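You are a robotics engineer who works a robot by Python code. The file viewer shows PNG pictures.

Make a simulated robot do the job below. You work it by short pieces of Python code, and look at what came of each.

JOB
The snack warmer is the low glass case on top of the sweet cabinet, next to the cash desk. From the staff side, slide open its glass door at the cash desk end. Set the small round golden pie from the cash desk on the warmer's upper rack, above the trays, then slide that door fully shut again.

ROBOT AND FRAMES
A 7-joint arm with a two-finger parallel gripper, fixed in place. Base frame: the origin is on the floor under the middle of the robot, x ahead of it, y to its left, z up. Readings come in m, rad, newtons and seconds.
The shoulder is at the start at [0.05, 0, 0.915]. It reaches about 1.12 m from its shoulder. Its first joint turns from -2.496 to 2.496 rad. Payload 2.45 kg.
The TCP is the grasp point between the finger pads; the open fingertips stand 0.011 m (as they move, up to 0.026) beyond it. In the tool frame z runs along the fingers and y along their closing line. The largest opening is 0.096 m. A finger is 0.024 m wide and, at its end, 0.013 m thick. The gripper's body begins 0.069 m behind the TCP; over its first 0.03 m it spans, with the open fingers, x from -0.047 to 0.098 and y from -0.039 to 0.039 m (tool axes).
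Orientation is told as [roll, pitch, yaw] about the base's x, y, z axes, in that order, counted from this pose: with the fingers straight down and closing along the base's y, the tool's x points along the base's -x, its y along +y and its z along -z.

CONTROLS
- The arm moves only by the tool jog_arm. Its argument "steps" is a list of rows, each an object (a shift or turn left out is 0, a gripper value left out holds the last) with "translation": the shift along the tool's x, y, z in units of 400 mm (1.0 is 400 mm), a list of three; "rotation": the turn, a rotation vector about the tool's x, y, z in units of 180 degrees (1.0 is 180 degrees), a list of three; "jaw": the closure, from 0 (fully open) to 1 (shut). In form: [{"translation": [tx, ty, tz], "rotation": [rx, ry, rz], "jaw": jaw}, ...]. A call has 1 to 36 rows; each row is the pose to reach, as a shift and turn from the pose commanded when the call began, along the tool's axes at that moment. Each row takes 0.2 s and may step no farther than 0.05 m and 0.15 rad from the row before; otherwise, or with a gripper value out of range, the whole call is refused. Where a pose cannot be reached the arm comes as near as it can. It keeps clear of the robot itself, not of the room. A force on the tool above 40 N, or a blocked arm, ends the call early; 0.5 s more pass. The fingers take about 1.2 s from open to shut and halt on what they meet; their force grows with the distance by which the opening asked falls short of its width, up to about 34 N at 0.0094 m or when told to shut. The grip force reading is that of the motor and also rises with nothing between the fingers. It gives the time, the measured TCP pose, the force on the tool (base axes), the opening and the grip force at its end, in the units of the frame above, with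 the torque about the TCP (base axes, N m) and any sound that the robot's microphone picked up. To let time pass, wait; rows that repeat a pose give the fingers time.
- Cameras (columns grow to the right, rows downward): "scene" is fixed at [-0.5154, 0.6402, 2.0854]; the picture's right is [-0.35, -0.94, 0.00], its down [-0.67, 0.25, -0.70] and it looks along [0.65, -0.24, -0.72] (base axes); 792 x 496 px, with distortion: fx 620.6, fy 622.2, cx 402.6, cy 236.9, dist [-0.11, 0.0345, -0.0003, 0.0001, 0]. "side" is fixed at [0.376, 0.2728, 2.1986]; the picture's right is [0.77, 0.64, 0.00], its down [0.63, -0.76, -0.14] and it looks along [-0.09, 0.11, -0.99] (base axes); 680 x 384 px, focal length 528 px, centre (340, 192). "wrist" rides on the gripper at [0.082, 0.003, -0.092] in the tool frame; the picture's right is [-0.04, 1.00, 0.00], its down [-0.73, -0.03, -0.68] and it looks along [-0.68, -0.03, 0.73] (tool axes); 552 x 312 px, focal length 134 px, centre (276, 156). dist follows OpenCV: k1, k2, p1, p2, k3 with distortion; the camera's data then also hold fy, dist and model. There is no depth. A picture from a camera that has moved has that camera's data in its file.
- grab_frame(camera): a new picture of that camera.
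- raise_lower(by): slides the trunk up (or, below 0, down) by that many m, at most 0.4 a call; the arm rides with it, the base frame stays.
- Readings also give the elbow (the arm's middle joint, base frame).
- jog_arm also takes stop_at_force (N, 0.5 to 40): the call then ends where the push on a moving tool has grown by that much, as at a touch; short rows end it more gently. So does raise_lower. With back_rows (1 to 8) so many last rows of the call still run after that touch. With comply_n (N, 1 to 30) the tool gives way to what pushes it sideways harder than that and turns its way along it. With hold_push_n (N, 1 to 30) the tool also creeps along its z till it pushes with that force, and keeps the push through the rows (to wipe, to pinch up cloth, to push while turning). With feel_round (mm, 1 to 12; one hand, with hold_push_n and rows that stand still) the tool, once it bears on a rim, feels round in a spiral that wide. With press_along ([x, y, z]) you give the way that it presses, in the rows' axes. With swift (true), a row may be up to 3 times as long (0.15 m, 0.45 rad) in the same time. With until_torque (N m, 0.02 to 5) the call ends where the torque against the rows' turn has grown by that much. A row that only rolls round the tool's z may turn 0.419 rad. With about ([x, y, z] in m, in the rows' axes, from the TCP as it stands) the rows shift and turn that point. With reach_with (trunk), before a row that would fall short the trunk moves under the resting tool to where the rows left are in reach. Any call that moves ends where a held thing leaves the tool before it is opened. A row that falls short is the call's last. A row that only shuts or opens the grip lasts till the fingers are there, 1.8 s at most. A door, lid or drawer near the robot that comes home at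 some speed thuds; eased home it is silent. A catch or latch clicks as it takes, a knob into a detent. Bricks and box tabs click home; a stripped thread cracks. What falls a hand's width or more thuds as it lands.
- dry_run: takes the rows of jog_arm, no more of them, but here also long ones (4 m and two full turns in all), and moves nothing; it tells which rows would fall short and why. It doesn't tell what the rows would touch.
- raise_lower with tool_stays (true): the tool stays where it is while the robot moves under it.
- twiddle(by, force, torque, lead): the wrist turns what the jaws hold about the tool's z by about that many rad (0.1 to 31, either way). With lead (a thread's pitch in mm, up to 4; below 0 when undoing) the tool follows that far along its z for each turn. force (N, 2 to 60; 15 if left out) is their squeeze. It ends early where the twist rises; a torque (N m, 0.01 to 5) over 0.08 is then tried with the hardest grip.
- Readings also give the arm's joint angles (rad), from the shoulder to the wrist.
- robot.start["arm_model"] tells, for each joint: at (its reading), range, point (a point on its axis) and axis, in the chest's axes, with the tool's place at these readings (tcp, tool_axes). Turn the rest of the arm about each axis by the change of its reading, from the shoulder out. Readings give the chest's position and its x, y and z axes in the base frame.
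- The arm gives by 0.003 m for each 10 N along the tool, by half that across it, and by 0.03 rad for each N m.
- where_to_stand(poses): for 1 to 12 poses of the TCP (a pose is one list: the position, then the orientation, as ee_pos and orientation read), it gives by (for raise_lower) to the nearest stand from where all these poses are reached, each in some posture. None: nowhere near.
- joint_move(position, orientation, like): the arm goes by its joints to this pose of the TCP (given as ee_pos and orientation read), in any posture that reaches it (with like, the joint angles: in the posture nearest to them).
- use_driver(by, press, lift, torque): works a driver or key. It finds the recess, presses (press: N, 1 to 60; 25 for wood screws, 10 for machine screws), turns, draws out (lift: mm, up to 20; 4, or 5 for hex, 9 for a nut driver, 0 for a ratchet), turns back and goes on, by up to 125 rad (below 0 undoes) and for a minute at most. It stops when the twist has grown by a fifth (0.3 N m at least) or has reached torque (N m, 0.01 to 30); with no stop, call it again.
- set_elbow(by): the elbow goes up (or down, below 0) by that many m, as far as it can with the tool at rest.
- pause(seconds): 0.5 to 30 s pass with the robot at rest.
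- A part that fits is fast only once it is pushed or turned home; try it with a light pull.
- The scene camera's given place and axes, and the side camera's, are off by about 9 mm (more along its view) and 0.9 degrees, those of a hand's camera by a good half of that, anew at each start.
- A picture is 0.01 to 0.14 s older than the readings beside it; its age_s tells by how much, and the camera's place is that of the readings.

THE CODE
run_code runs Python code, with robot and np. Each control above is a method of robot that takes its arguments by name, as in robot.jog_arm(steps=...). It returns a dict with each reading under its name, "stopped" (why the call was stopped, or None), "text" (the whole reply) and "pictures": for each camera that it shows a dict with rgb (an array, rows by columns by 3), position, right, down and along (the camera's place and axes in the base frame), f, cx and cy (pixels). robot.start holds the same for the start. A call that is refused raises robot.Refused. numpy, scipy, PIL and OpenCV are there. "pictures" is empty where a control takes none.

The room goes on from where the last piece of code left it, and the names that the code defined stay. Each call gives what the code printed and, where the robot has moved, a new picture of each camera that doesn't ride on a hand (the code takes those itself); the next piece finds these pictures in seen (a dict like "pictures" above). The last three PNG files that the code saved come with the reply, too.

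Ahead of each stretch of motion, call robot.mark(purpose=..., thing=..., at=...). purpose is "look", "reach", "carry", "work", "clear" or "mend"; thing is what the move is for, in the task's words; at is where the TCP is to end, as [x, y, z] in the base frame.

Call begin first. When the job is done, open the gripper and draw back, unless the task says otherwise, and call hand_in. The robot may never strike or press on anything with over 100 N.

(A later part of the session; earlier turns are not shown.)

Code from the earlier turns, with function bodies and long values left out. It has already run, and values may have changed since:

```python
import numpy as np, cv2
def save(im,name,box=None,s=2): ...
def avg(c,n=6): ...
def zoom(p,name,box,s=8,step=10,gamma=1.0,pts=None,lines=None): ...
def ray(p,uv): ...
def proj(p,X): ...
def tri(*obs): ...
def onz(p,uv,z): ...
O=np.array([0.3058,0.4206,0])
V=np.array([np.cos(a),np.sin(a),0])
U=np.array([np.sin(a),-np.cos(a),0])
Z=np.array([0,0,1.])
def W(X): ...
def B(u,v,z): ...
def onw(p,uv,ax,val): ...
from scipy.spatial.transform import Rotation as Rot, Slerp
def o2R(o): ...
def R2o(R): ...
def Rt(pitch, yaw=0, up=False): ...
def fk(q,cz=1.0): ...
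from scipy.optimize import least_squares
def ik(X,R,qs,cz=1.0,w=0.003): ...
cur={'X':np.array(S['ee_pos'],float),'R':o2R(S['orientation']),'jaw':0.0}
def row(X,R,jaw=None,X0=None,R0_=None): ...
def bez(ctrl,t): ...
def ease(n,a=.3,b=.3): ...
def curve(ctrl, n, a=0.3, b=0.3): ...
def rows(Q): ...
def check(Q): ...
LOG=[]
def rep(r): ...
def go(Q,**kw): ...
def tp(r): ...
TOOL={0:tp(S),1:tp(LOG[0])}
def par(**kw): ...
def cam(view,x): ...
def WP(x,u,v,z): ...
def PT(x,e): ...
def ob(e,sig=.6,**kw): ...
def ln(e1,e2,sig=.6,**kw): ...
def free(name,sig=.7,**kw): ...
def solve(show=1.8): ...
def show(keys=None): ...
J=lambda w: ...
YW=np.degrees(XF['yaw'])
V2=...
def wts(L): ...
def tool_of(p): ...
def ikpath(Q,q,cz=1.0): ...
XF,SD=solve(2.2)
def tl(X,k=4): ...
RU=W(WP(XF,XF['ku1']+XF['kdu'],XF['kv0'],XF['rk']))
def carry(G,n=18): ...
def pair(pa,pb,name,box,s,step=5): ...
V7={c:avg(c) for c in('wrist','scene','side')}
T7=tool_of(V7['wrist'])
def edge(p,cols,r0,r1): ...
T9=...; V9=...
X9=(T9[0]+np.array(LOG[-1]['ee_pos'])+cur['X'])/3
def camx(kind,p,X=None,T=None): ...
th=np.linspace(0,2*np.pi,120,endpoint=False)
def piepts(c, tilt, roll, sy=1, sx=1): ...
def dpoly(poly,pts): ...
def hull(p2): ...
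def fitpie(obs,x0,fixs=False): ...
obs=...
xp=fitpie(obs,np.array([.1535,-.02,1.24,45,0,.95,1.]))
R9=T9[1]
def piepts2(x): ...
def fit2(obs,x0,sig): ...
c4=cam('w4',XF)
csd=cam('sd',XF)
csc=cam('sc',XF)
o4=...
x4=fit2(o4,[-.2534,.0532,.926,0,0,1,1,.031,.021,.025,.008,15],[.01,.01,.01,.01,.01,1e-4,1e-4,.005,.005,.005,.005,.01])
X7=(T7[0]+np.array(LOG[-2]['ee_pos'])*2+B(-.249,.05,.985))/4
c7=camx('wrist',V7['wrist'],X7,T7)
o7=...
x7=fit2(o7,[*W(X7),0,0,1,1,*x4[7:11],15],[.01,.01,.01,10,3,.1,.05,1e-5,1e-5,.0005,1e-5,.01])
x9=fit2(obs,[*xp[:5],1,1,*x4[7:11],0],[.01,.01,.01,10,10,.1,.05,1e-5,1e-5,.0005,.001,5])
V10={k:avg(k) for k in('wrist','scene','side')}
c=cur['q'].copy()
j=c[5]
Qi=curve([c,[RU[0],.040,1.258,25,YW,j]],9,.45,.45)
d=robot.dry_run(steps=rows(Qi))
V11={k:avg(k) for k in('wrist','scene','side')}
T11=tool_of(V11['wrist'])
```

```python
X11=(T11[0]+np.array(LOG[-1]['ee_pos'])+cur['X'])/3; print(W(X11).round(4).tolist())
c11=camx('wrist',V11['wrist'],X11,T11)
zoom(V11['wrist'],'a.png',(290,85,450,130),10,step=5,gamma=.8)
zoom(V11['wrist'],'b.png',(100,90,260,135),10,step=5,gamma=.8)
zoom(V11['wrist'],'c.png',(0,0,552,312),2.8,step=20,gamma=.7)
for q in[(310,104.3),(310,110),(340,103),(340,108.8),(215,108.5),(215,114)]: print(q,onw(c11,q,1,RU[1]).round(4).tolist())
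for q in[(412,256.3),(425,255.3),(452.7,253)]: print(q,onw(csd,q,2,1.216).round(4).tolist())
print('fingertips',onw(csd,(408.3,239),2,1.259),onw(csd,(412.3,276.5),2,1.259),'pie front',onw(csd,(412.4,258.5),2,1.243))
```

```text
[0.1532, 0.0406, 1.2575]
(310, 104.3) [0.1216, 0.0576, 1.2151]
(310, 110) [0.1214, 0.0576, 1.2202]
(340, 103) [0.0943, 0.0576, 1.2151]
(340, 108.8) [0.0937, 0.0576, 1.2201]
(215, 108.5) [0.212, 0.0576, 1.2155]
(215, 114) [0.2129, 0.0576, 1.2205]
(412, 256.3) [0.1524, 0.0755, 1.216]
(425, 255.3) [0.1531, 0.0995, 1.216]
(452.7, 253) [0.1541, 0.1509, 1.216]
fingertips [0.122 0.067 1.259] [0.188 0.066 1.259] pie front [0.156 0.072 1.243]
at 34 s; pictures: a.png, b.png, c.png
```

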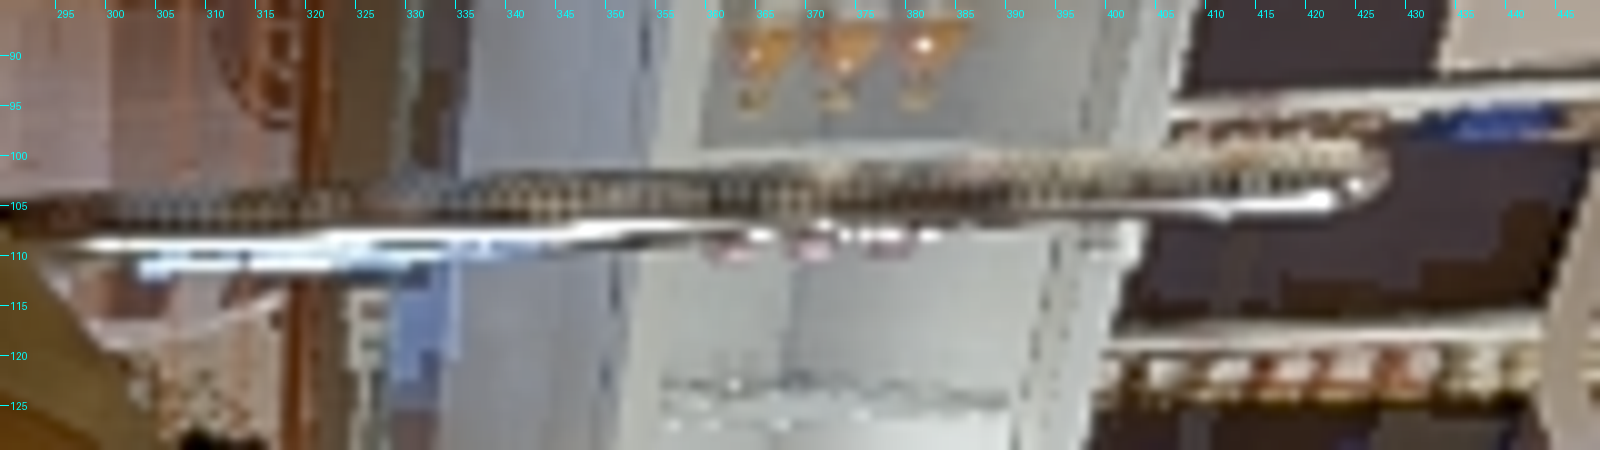

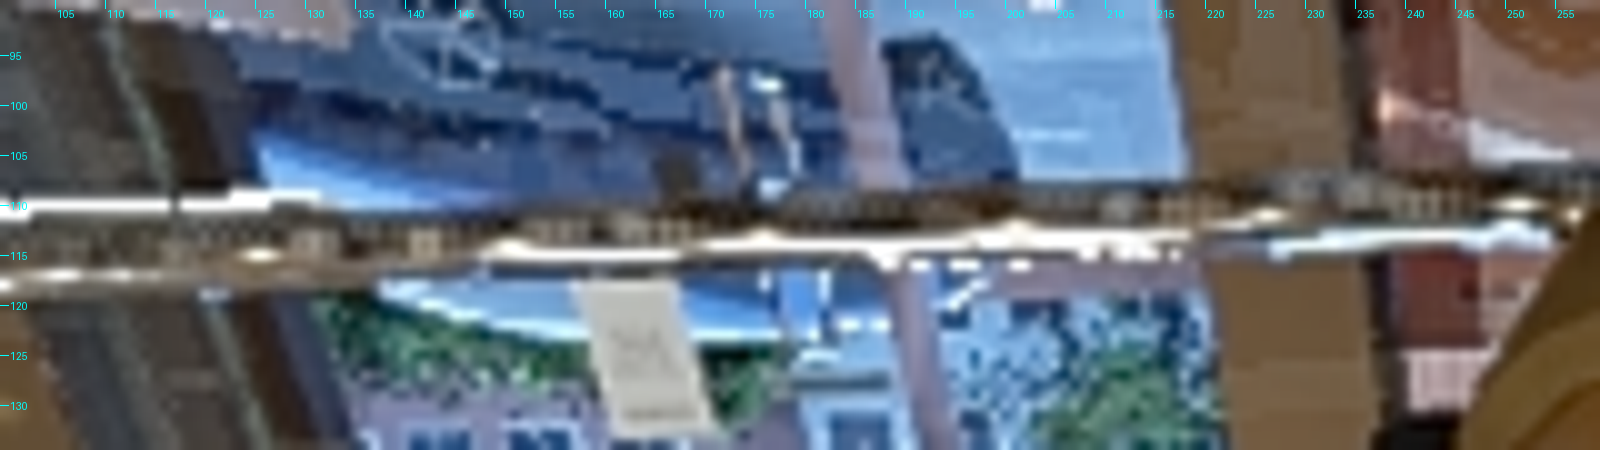

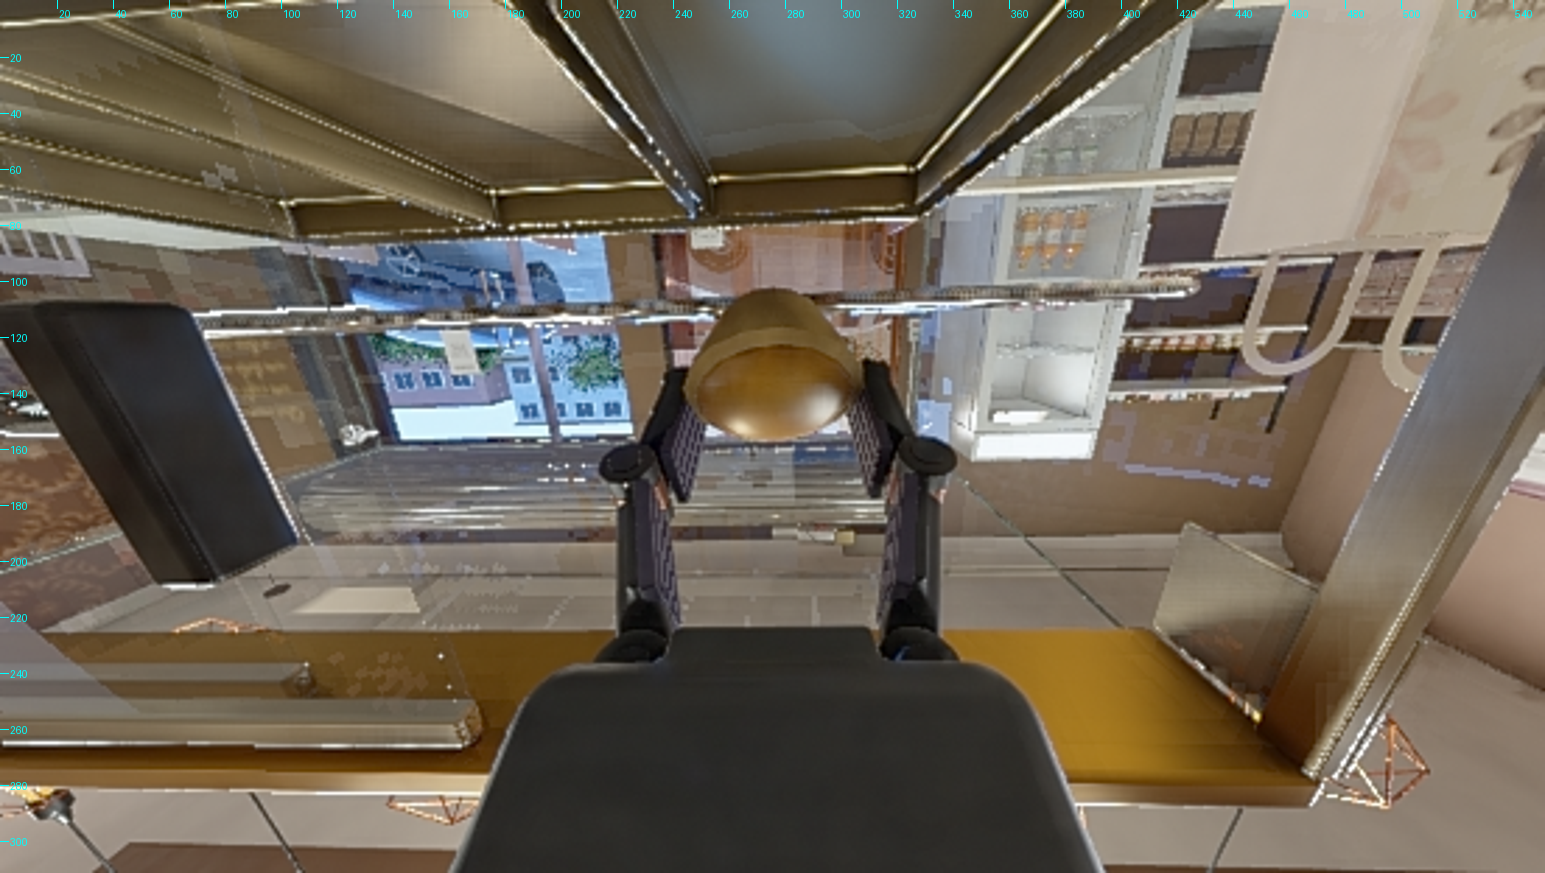

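```python
c=cur['q'].copy()
Qi=curve([c,[RU[0],.052,1.260,25,YW,j],[RU[0],.064,1.259,25,YW,j],[RU[0],.0675,1.254,25,YW,j]],9,.35,.35); Qi[:,5]=j
robot.mark(purpose='carry',thing="set the small round golden pie on the warmer's upper rack",at=B(*Qi[-1,:3]).tolist())
r=go(Qi,stop_at_force=10)
V12={k:avg(k) for k in('wrist','scene','side')}; T12=tool_of(V12['wrist']); print(W(T12[0]).round(4).tolist())
pair(V11['wrist'],V12['wrist'],'a.png',(205,95,350,180),9)
zoom(V12['side'],'b.png',(380,220,470,300),12,gamma=.9)
zoom(V12['scene'],'c.png',(330,140,460,230),10,gamma=.9)
```

```text
t 36.6 stopped None | W [0.1544, 0.0682, 1.2549] pitch 25.3 yaw -0.5 roll -0.0 F [-0.21   0.496  0.   ] M [0.03, 0.01, -0.01] w 0.0532 gf 2.2
 q [-0.688, -0.049, 0.04, 0.538, -1.909, -0.014, 1.805] elbow [ 0.141 -0.368  1.458] chest [-0.0001, -0.0002, 1.0003] []
[0.1546, 0.0681, 1.2539]
at 37 s; pictures: scene, side, a.png, b.png, c.png
```

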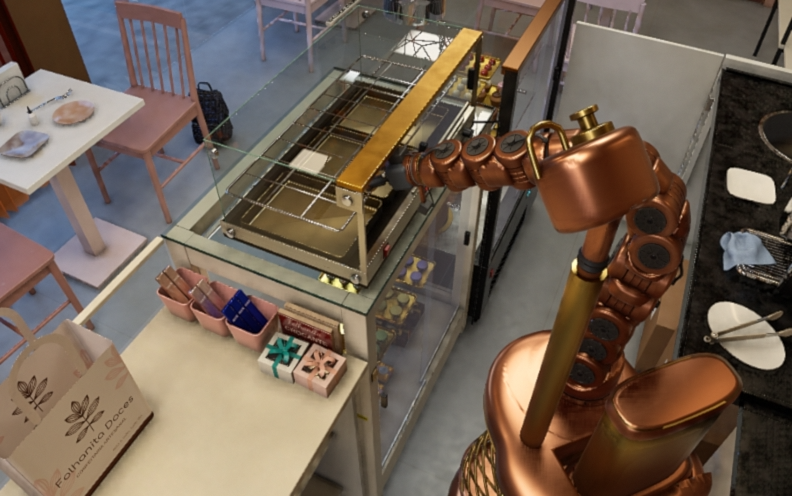

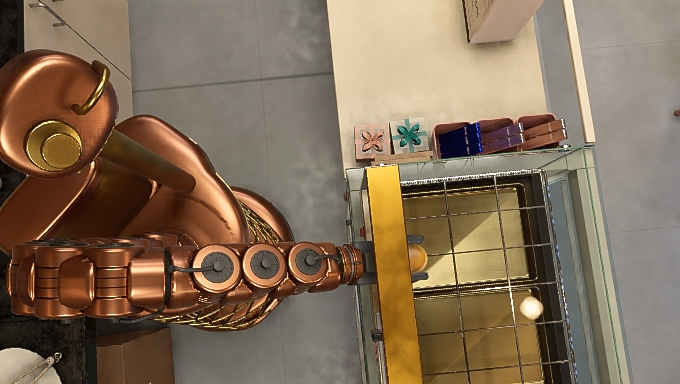

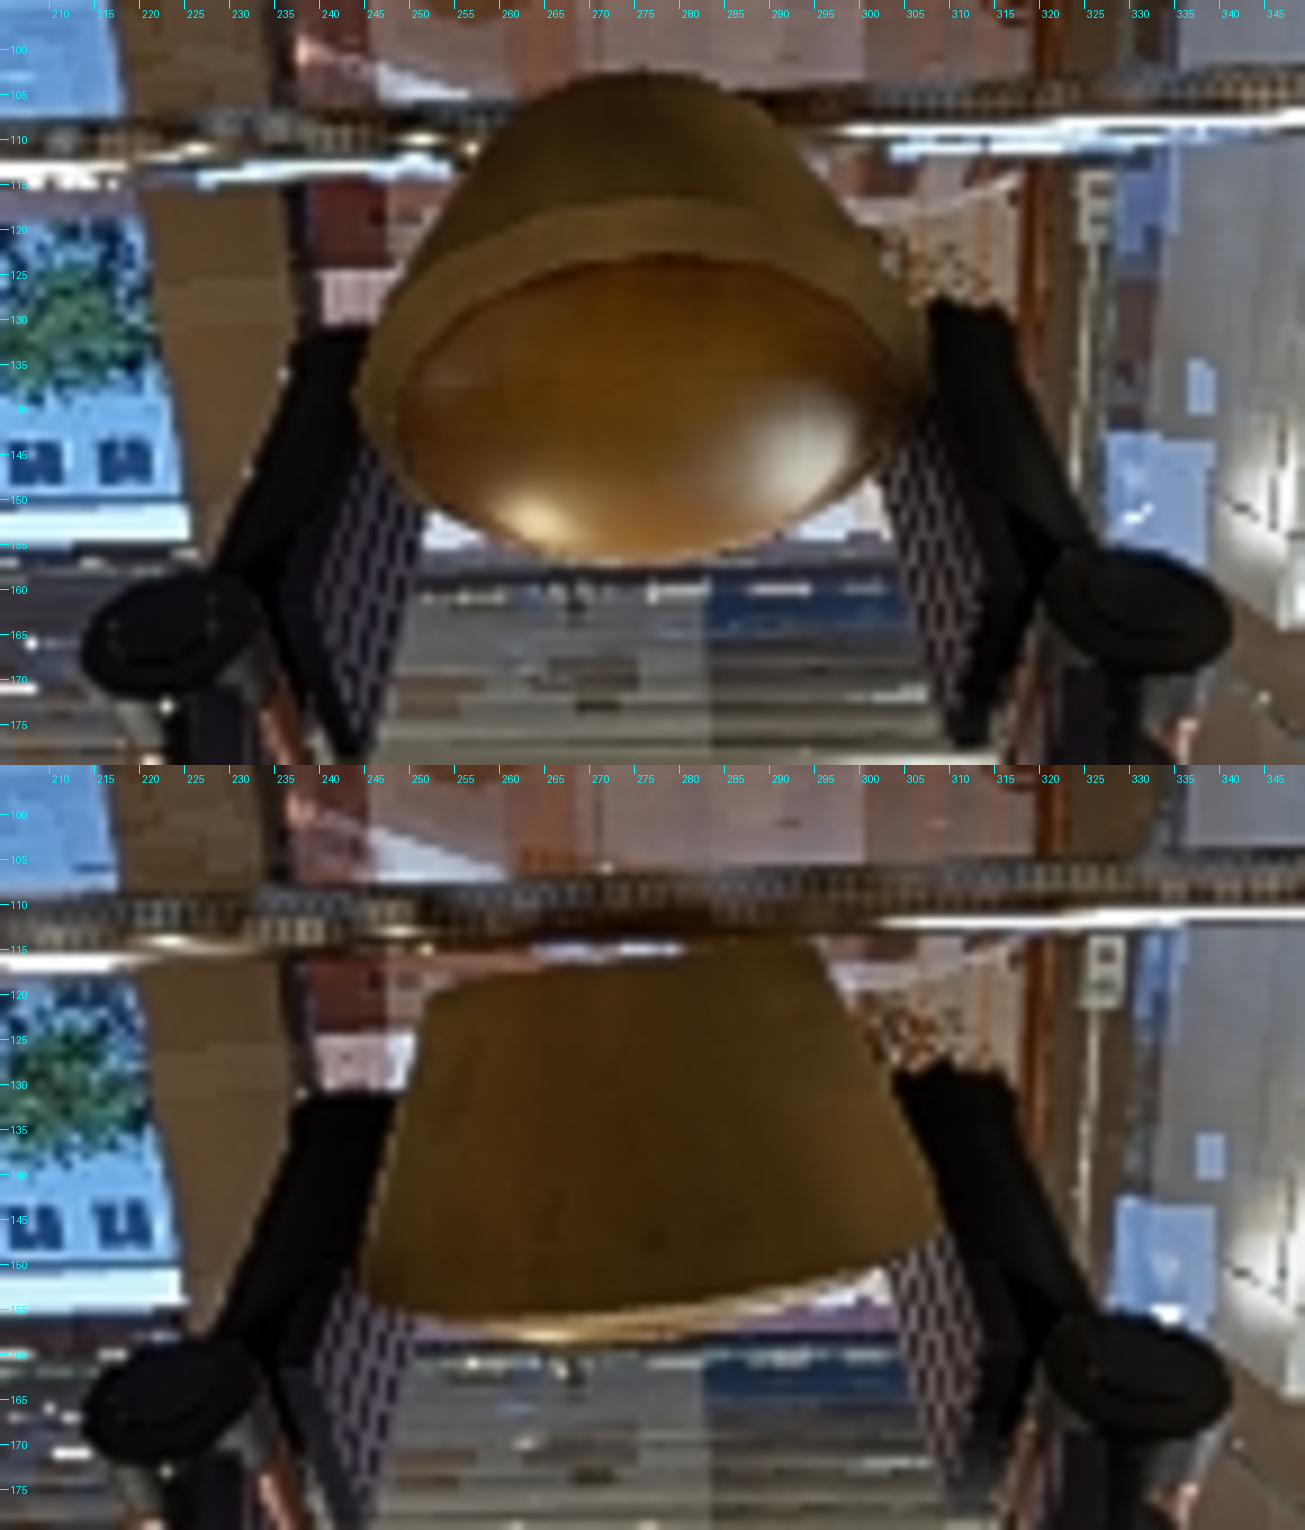

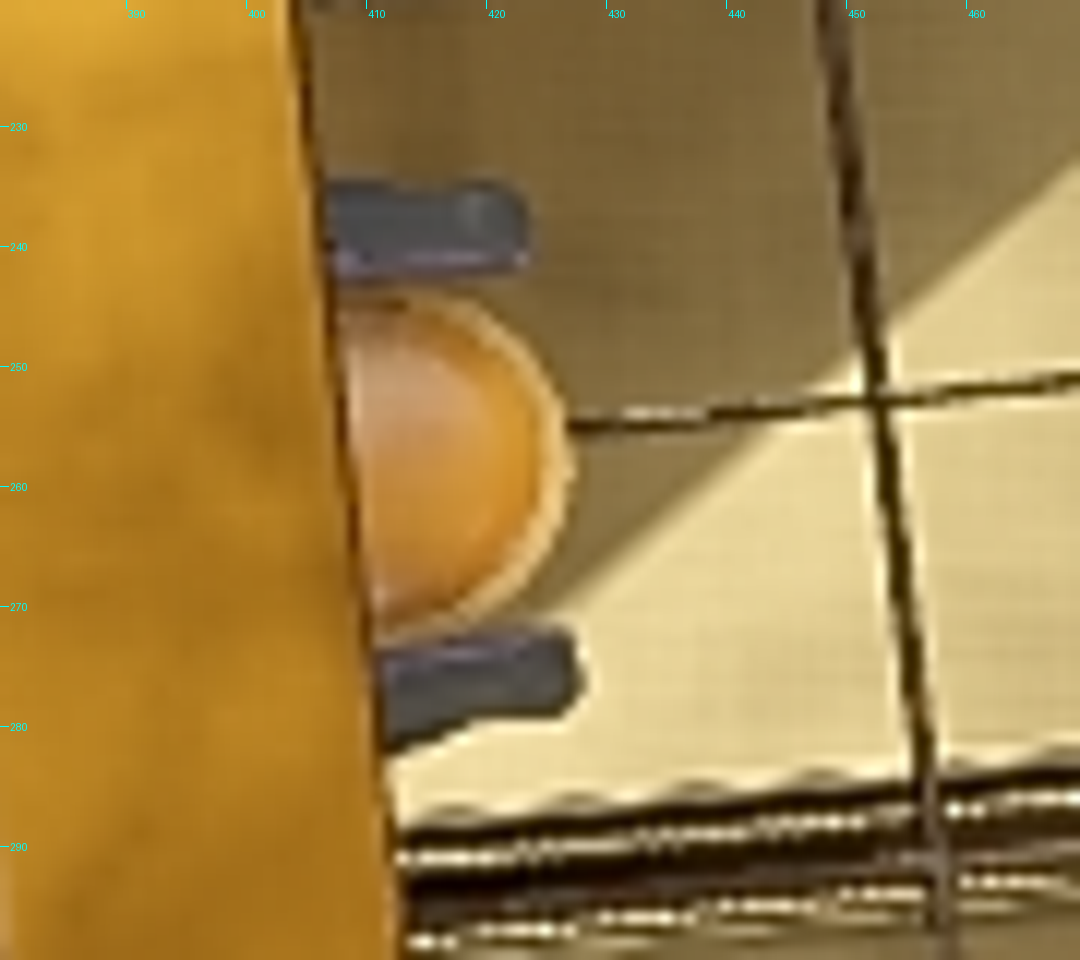

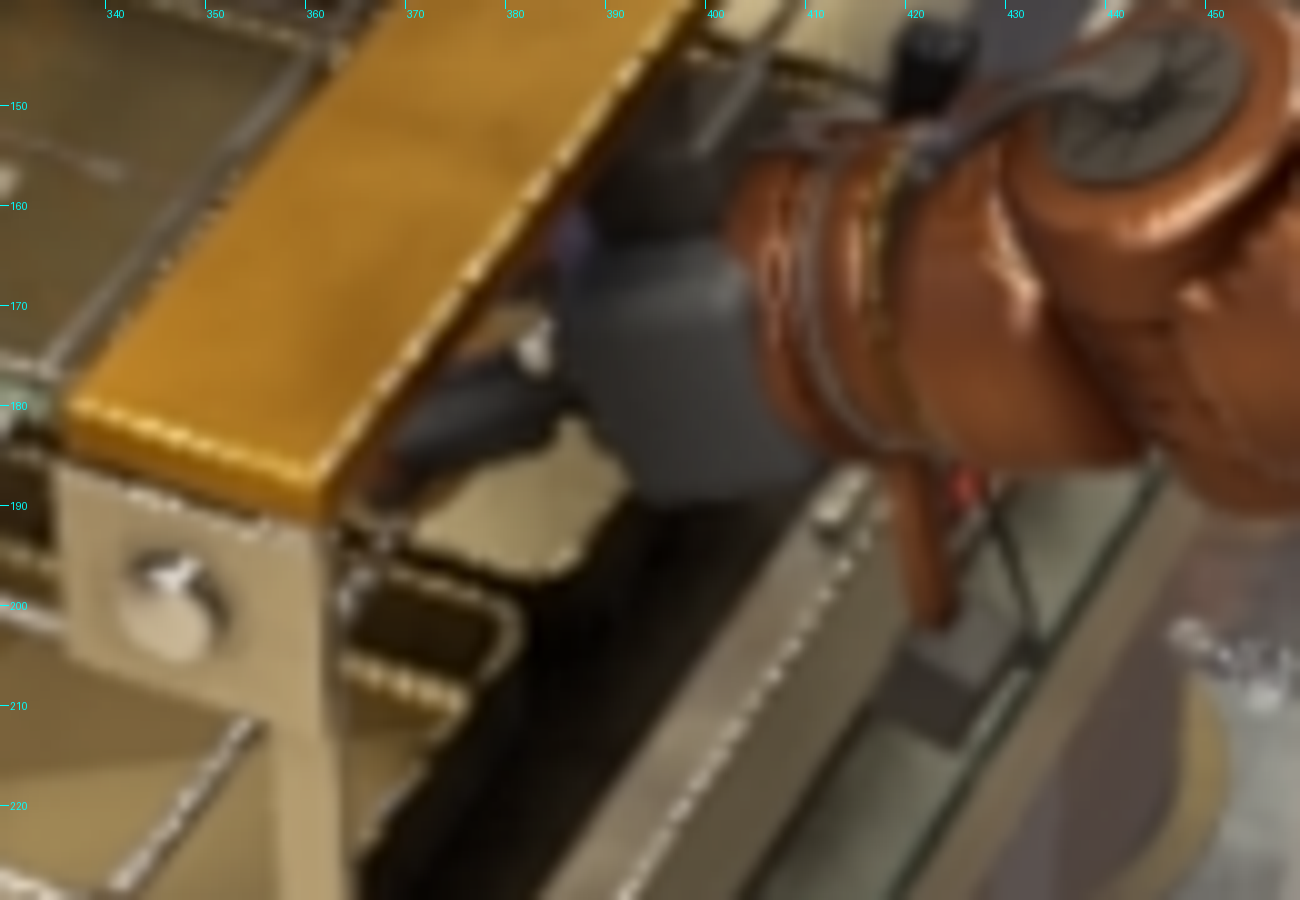

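```python
X12=(T12[0]+np.array(LOG[-1]['ee_pos'])+cur['X'])/3; print(W(X12).round(4).tolist())
c12=camx('wrist',V12['wrist'],X12,T12)
o12=[(c12,'all',[(252,120),(250,130),(247,143),(244.8,153.5),(260,157.3),(272,158.7),(290,155),(309,146.5),(303,129),(297,118),(262,117.7),(275,116)]),(c12,'rim',[(275,155.5),(260,156),(292,152)]),
(csd,'rim',[(427.4,258),(412.5,243.4),(422.5,247.5),(423.5,267.5),(414,272.3)])]
x12=fit2(o12,[*(W(X12)+[0,0,-.005]),5,5,.9,1,*x4[7:11],0],[.01,.01,.01,10,10,.1,.03,1e-5,1e-5,.0005,.001,5])
Pp=piepts2(x12); bw=np.array([W(p) for p in Pp['base']]); print('base centre',bw.mean(0).round(4).tolist(),'z range',bw[:,2].min(),bw[:,2].max(),'lowest',bw[bw[:,2].argmin()],'v range',bw[:,1].min(),bw[:,1].max())
zoom(V12['wrist'],'a.png',(225,95,330,170),14,step=5,gamma=.55,lines=[proj(c12,Pp['rim']),proj(c12,Pp['base'])])
for q in[(310,105.3),(310,112.5),(225,108.5),(225,116)]: print(q,onw(c12,q,1,RU[1]).round(4).tolist())
```

```text
[0.1542, 0.0679, 1.2543]
rms 0.82 [0.1538, 0.065, 1.2473, 5.6838, -4.9389, 0.8754, 1.0344, 0.0316, 0.021, 0.025, 0.0086, -6.5989] [0.0002, 0.0006, 0.0004, 0.8969, 0.6157, 0.0073, 0.0216, 0.0, 0.0, 0.0003, 0.0005, 2.9293]
base centre [0.1562, 0.0672, 1.2226] z range 1.2199214403525436 1.2252379315455832 lowest [0.144 0.051 1.22 ] v range 0.04565228765014857 0.08874635730940407
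(310, 105.3) [0.1279, 0.0576, 1.2141]
(310, 112.5) [0.1277, 0.0576, 1.2192]
(225, 108.5) [0.1922, 0.0576, 1.2139]
(225, 116) [0.193, 0.0576, 1.2194]
at 37 s; pictures: a.png
```

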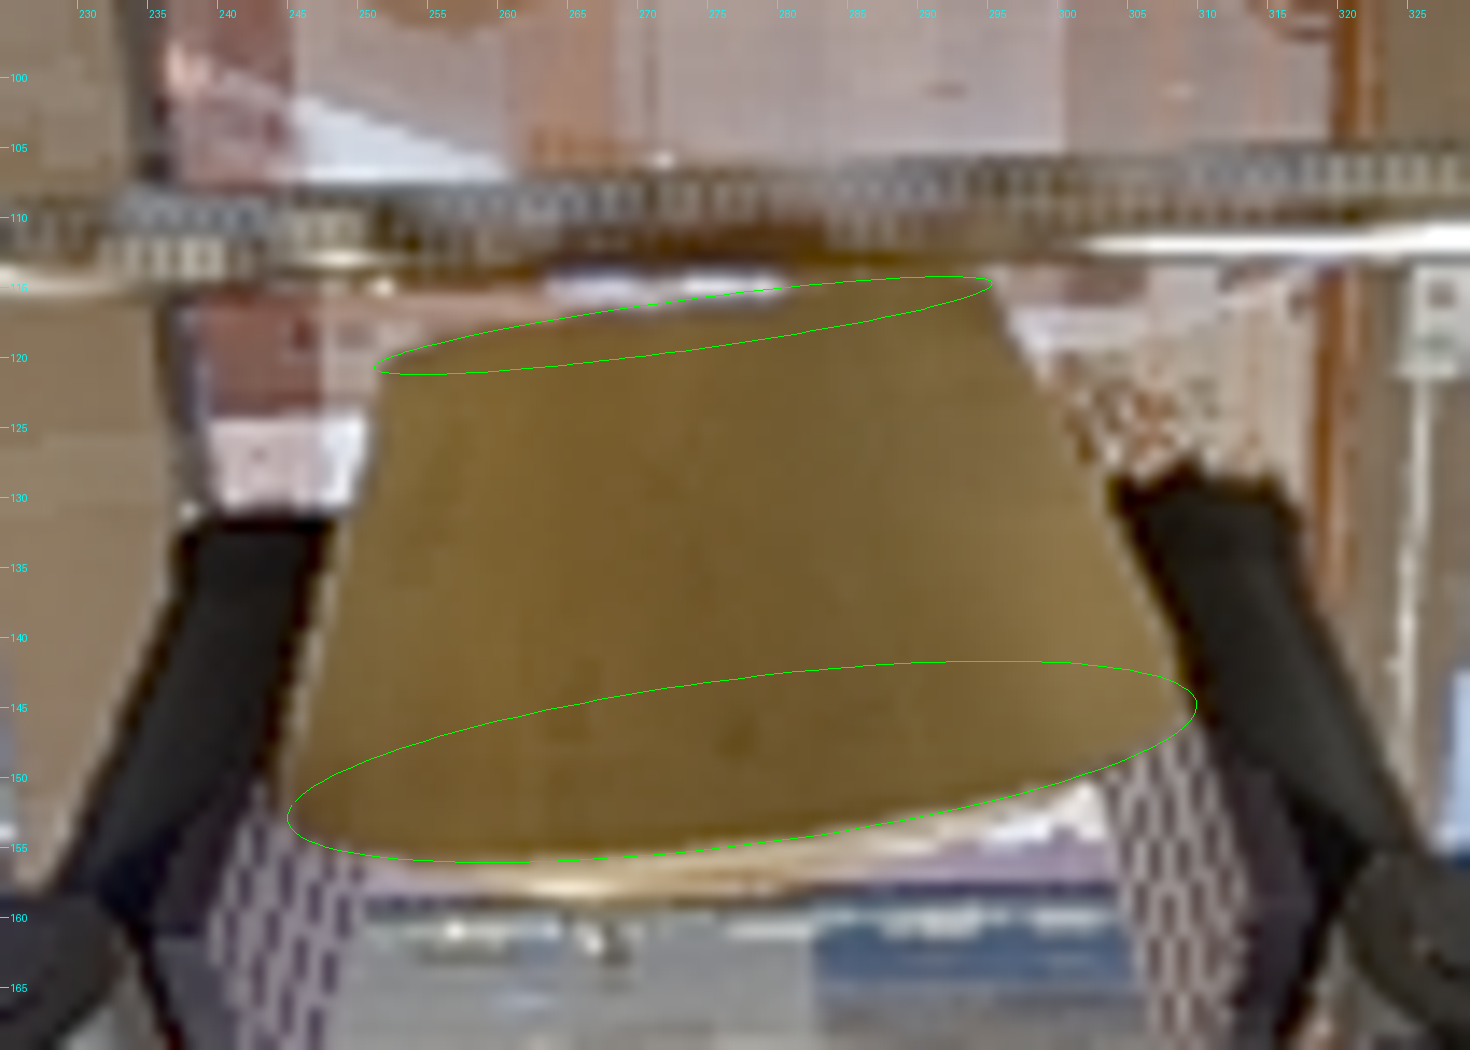

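```python
c=cur['q'].copy()
Qi=curve([c,c+[-.001,.002,-.005,0,0,0]],3,.4,.4); Qi[:,5]=j
robot.mark(purpose='carry',thing="set the small round golden pie on the warmer's upper rack",at=B(*Qi[-1,:3]).tolist())
r=go(Qi,stop_at_force=10)
V13={k:avg(k) for k in('wrist','scene','side')}; T13=tool_of(V13['wrist']); print(W(T13[0]).round(4).tolist())
zoom(V13['wrist'],'a.png',(225,100,330,175),14,step=5,gamma=.55)
zoom(V13['side'],'b.png',(380,220,470,300),12,gamma=.9)
```

```text
t 37.7 stopped None | W [0.1533, 0.069, 1.249] pitch 25.2 yaw -0.6 roll -0.1 F [ 1.626 -0.076  1.7  ] M [0.01, 0.01, 0.02] w 0.0532 gf 2.8
 q [-0.709, -0.047, 0.073, 0.541, -1.929, 0.007, 1.775] elbow [ 0.152 -0.365  1.456] chest [-0.0001, -0.0002, 1.0003] []
[0.1531, 0.0697, 1.2483]
at 38 s; pictures: scene, side, a.png, b.png
```

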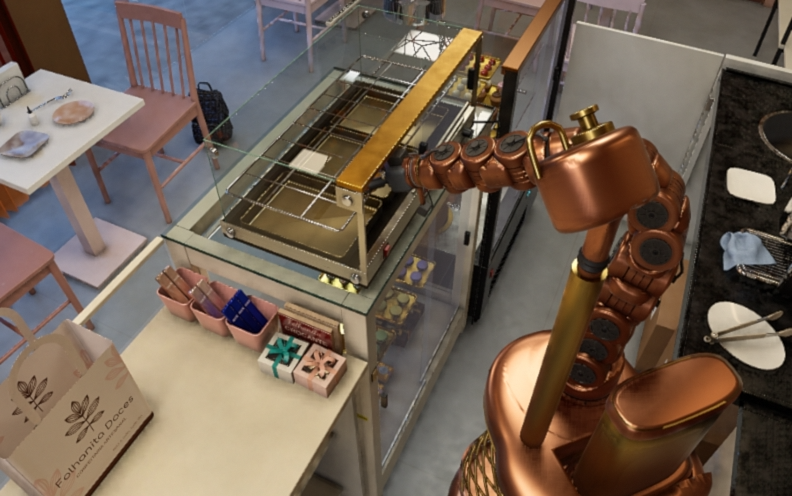

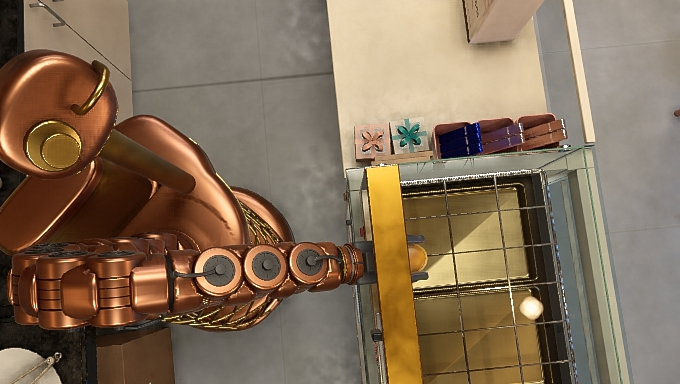

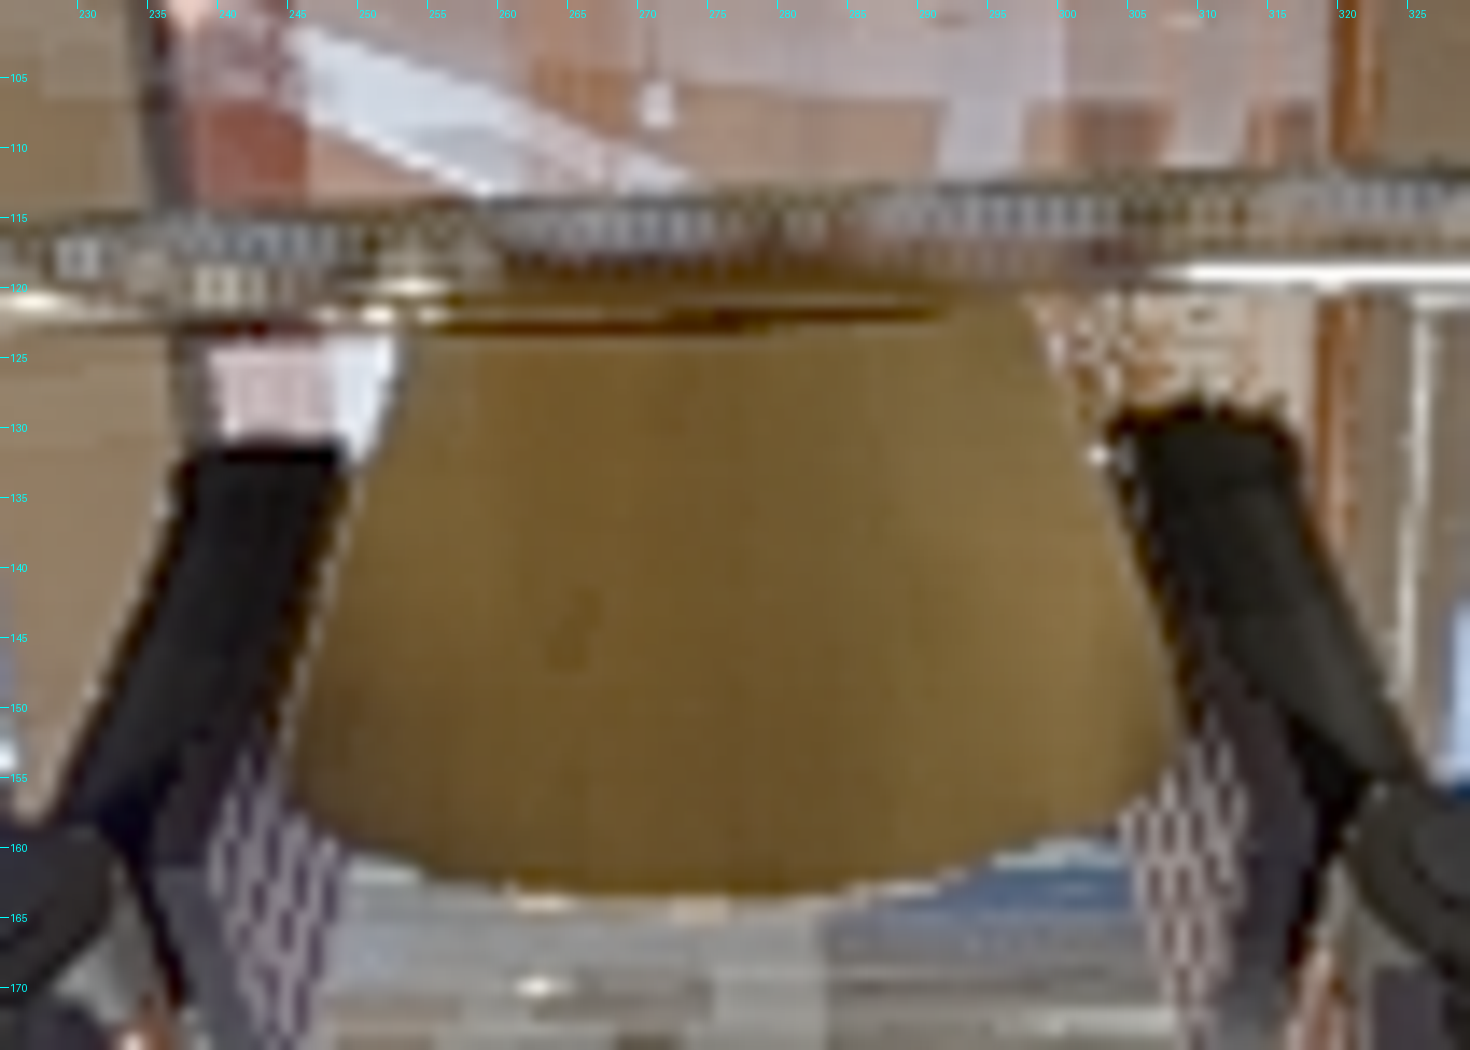

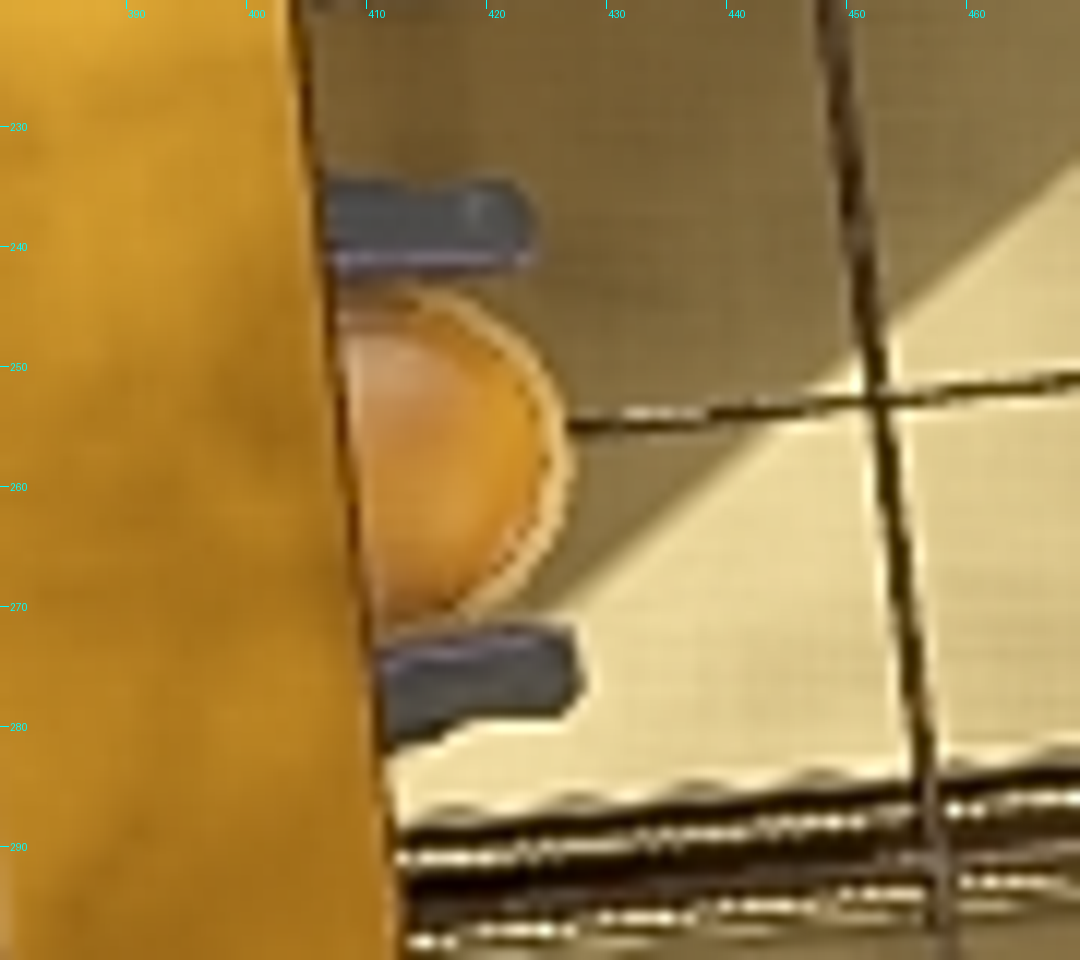

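```python
X13=(T13[0]+np.array(LOG[-1]['ee_pos'])+cur['X'])/3; print(W(X13).round(4).tolist())
c13=camx('wrist',V13['wrist'],X13,T13)
o13=[(c13,'all',[(252.7,124),(249.5,135),(246.5,146),(244.3,155.5),(255,161.8),(275,163.8),(295,161),(308.5,153),(303,134),(298,122)]),(c13,'rim',[(275,163.6),(260,162.6),(292,161.6)]),(c13,'base',[(275,123.5),(260,123.5),(290,122.5)]),
(csd,'rim',[(427.3,257),(413.5,243.2),(422.7,247.5),(423.5,267),(414,271.8)])]
x13=fit2(o13,[*(W(X13)+[0,0,-.005]),0,0,.9,1,*x4[7:11],0],[.01,.01,.01,10,10,.1,.03,1e-5,1e-5,.0005,.001,5])
Pp=piepts2(x13); bw=np.array([W(p) for p in Pp['base']]); print('base centre',bw.mean(0).round(4).tolist(),'z range',bw[:,2].min(),bw[:,2].max(),'v range',bw[:,1].min(),bw[:,1].max())
# front wire position: its end seen from several hand poses, and its line in the scene picture
print([onw(csc,q,2,1.217).round(4).tolist() for q in[(341,228),(354,212),(364,199),(375,183.5),(381,175.5),(392,162)]])
print([onw(c13,q,1,.0576).round(4).tolist() for q in[(310,111.7),(310,120),(232,115),(232,123.3)]])
zoom(V13['wrist'],'a.png',(400,90,500,135),12,step=5,gamma=.7)
```

```text
[0.153, 0.0694, 1.2488]
rms 0.66 [0.1533, 0.0661, 1.2446, -0.1276, -0.1552, 0.8678, 1.0219, 0.0316, 0.021, 0.0249, 0.008, -4.9773] [0.0002, 0.0006, 0.0005, 1.1159, 0.6146, 0.0067, 0.0203, 0.0, 0.0, 0.0003, 0.001, 2.868]
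base centre [0.1534, 0.066, 1.2198] z range 1.21971701593174 1.2198540707331123 v range 0.04461310709843812 0.08738194003829396
[[0.0209, 0.0594, 1.217], [0.0734, 0.0572, 1.217], [0.1176, 0.0565, 1.217], [0.1722, 0.0575, 1.217], [0.2018, 0.0574, 1.217], [0.2546, 0.0554, 1.217]]
[[0.1268, 0.0576, 1.2131], [0.1266, 0.0576, 1.2191], [0.1857, 0.0576, 1.2134], [0.1865, 0.0576, 1.2195]]
at 38 s; pictures: a.png
```

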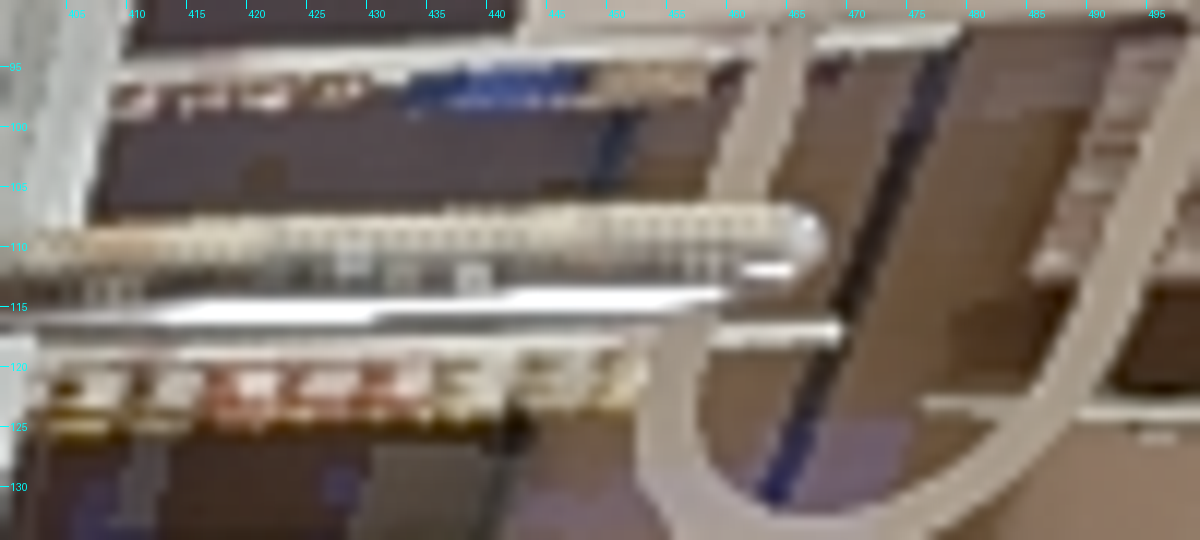

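```python
def ontool(c_,uv,T,ax,val):
    o,d=ray(c_,uv); o=T[1].T@(o-T[0]); d=T[1].T@d; t=(val-o[ax])/d[ax]; return (o+t*d)
T9f=(X9,T9[1])
print('body lower',[ontool(csc,q,TOOL[1],1,.036).round(3).tolist() for q in[(432,236),(441,245),(460,243)]])
print('cam box v1',[ontool(csc,q,TOOL[1],1,.015).round(3).tolist() for q in[(467,264.5),(476.5,269.5),(470.5,259),(480,264)]])
print('cam box v9',[ontool(csc,q,T9f,1,.015).round(3).tolist() for q in[(456,220.3),(464.5,225.3),(459.5,215.5),(468,220.5)]])
print('stalk',[ontool(csc,q,T9f,1,.003).round(3).tolist() for q in[(458,196),(463.5,196),(460.5,212),(465,212)]])
# outline widths from above
for nm,T,qs in(('v9',T9f,None),):
    pass
zoom(V9['side'],'a.png',(190,225,350,310),9,gamma=.8)
zoom(V9['scene'],'b.png',(410,135,545,235),10,gamma=.8)
zoom(V2['side'],'c.png',(180,165,340,245),9,gamma=.8)
print('crossing',onw(csd,(452.7,253),2,1.217).round(4).tolist(),W(tri((csd,(452.7,253)),(csc,(334,176)))[0]).round(4).tolist())
```

```text
body lower [[-0.001, 0.036, -0.072], [0.021, 0.036, -0.08], [0.021, 0.036, -0.121]]
cam box v1 [[0.09, 0.015, -0.095], [0.104, 0.015, -0.109], [0.077, 0.015, -0.108], [0.091, 0.015, -0.122]]
cam box v9 [[0.09, 0.015, -0.094], [0.104, 0.015, -0.108], [0.078, 0.015, -0.107], [0.092, 0.015, -0.121]]
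stalk [[0.039, 0.003, -0.114], [0.04, 0.003, -0.126], [0.079, 0.003, -0.104], [0.08, 0.003, -0.114]]
crossing [0.1541, 0.1507, 1.217] [0.1544, 0.1495, 1.2198]
at 38 s; pictures: a.png, b.png, c.png
```

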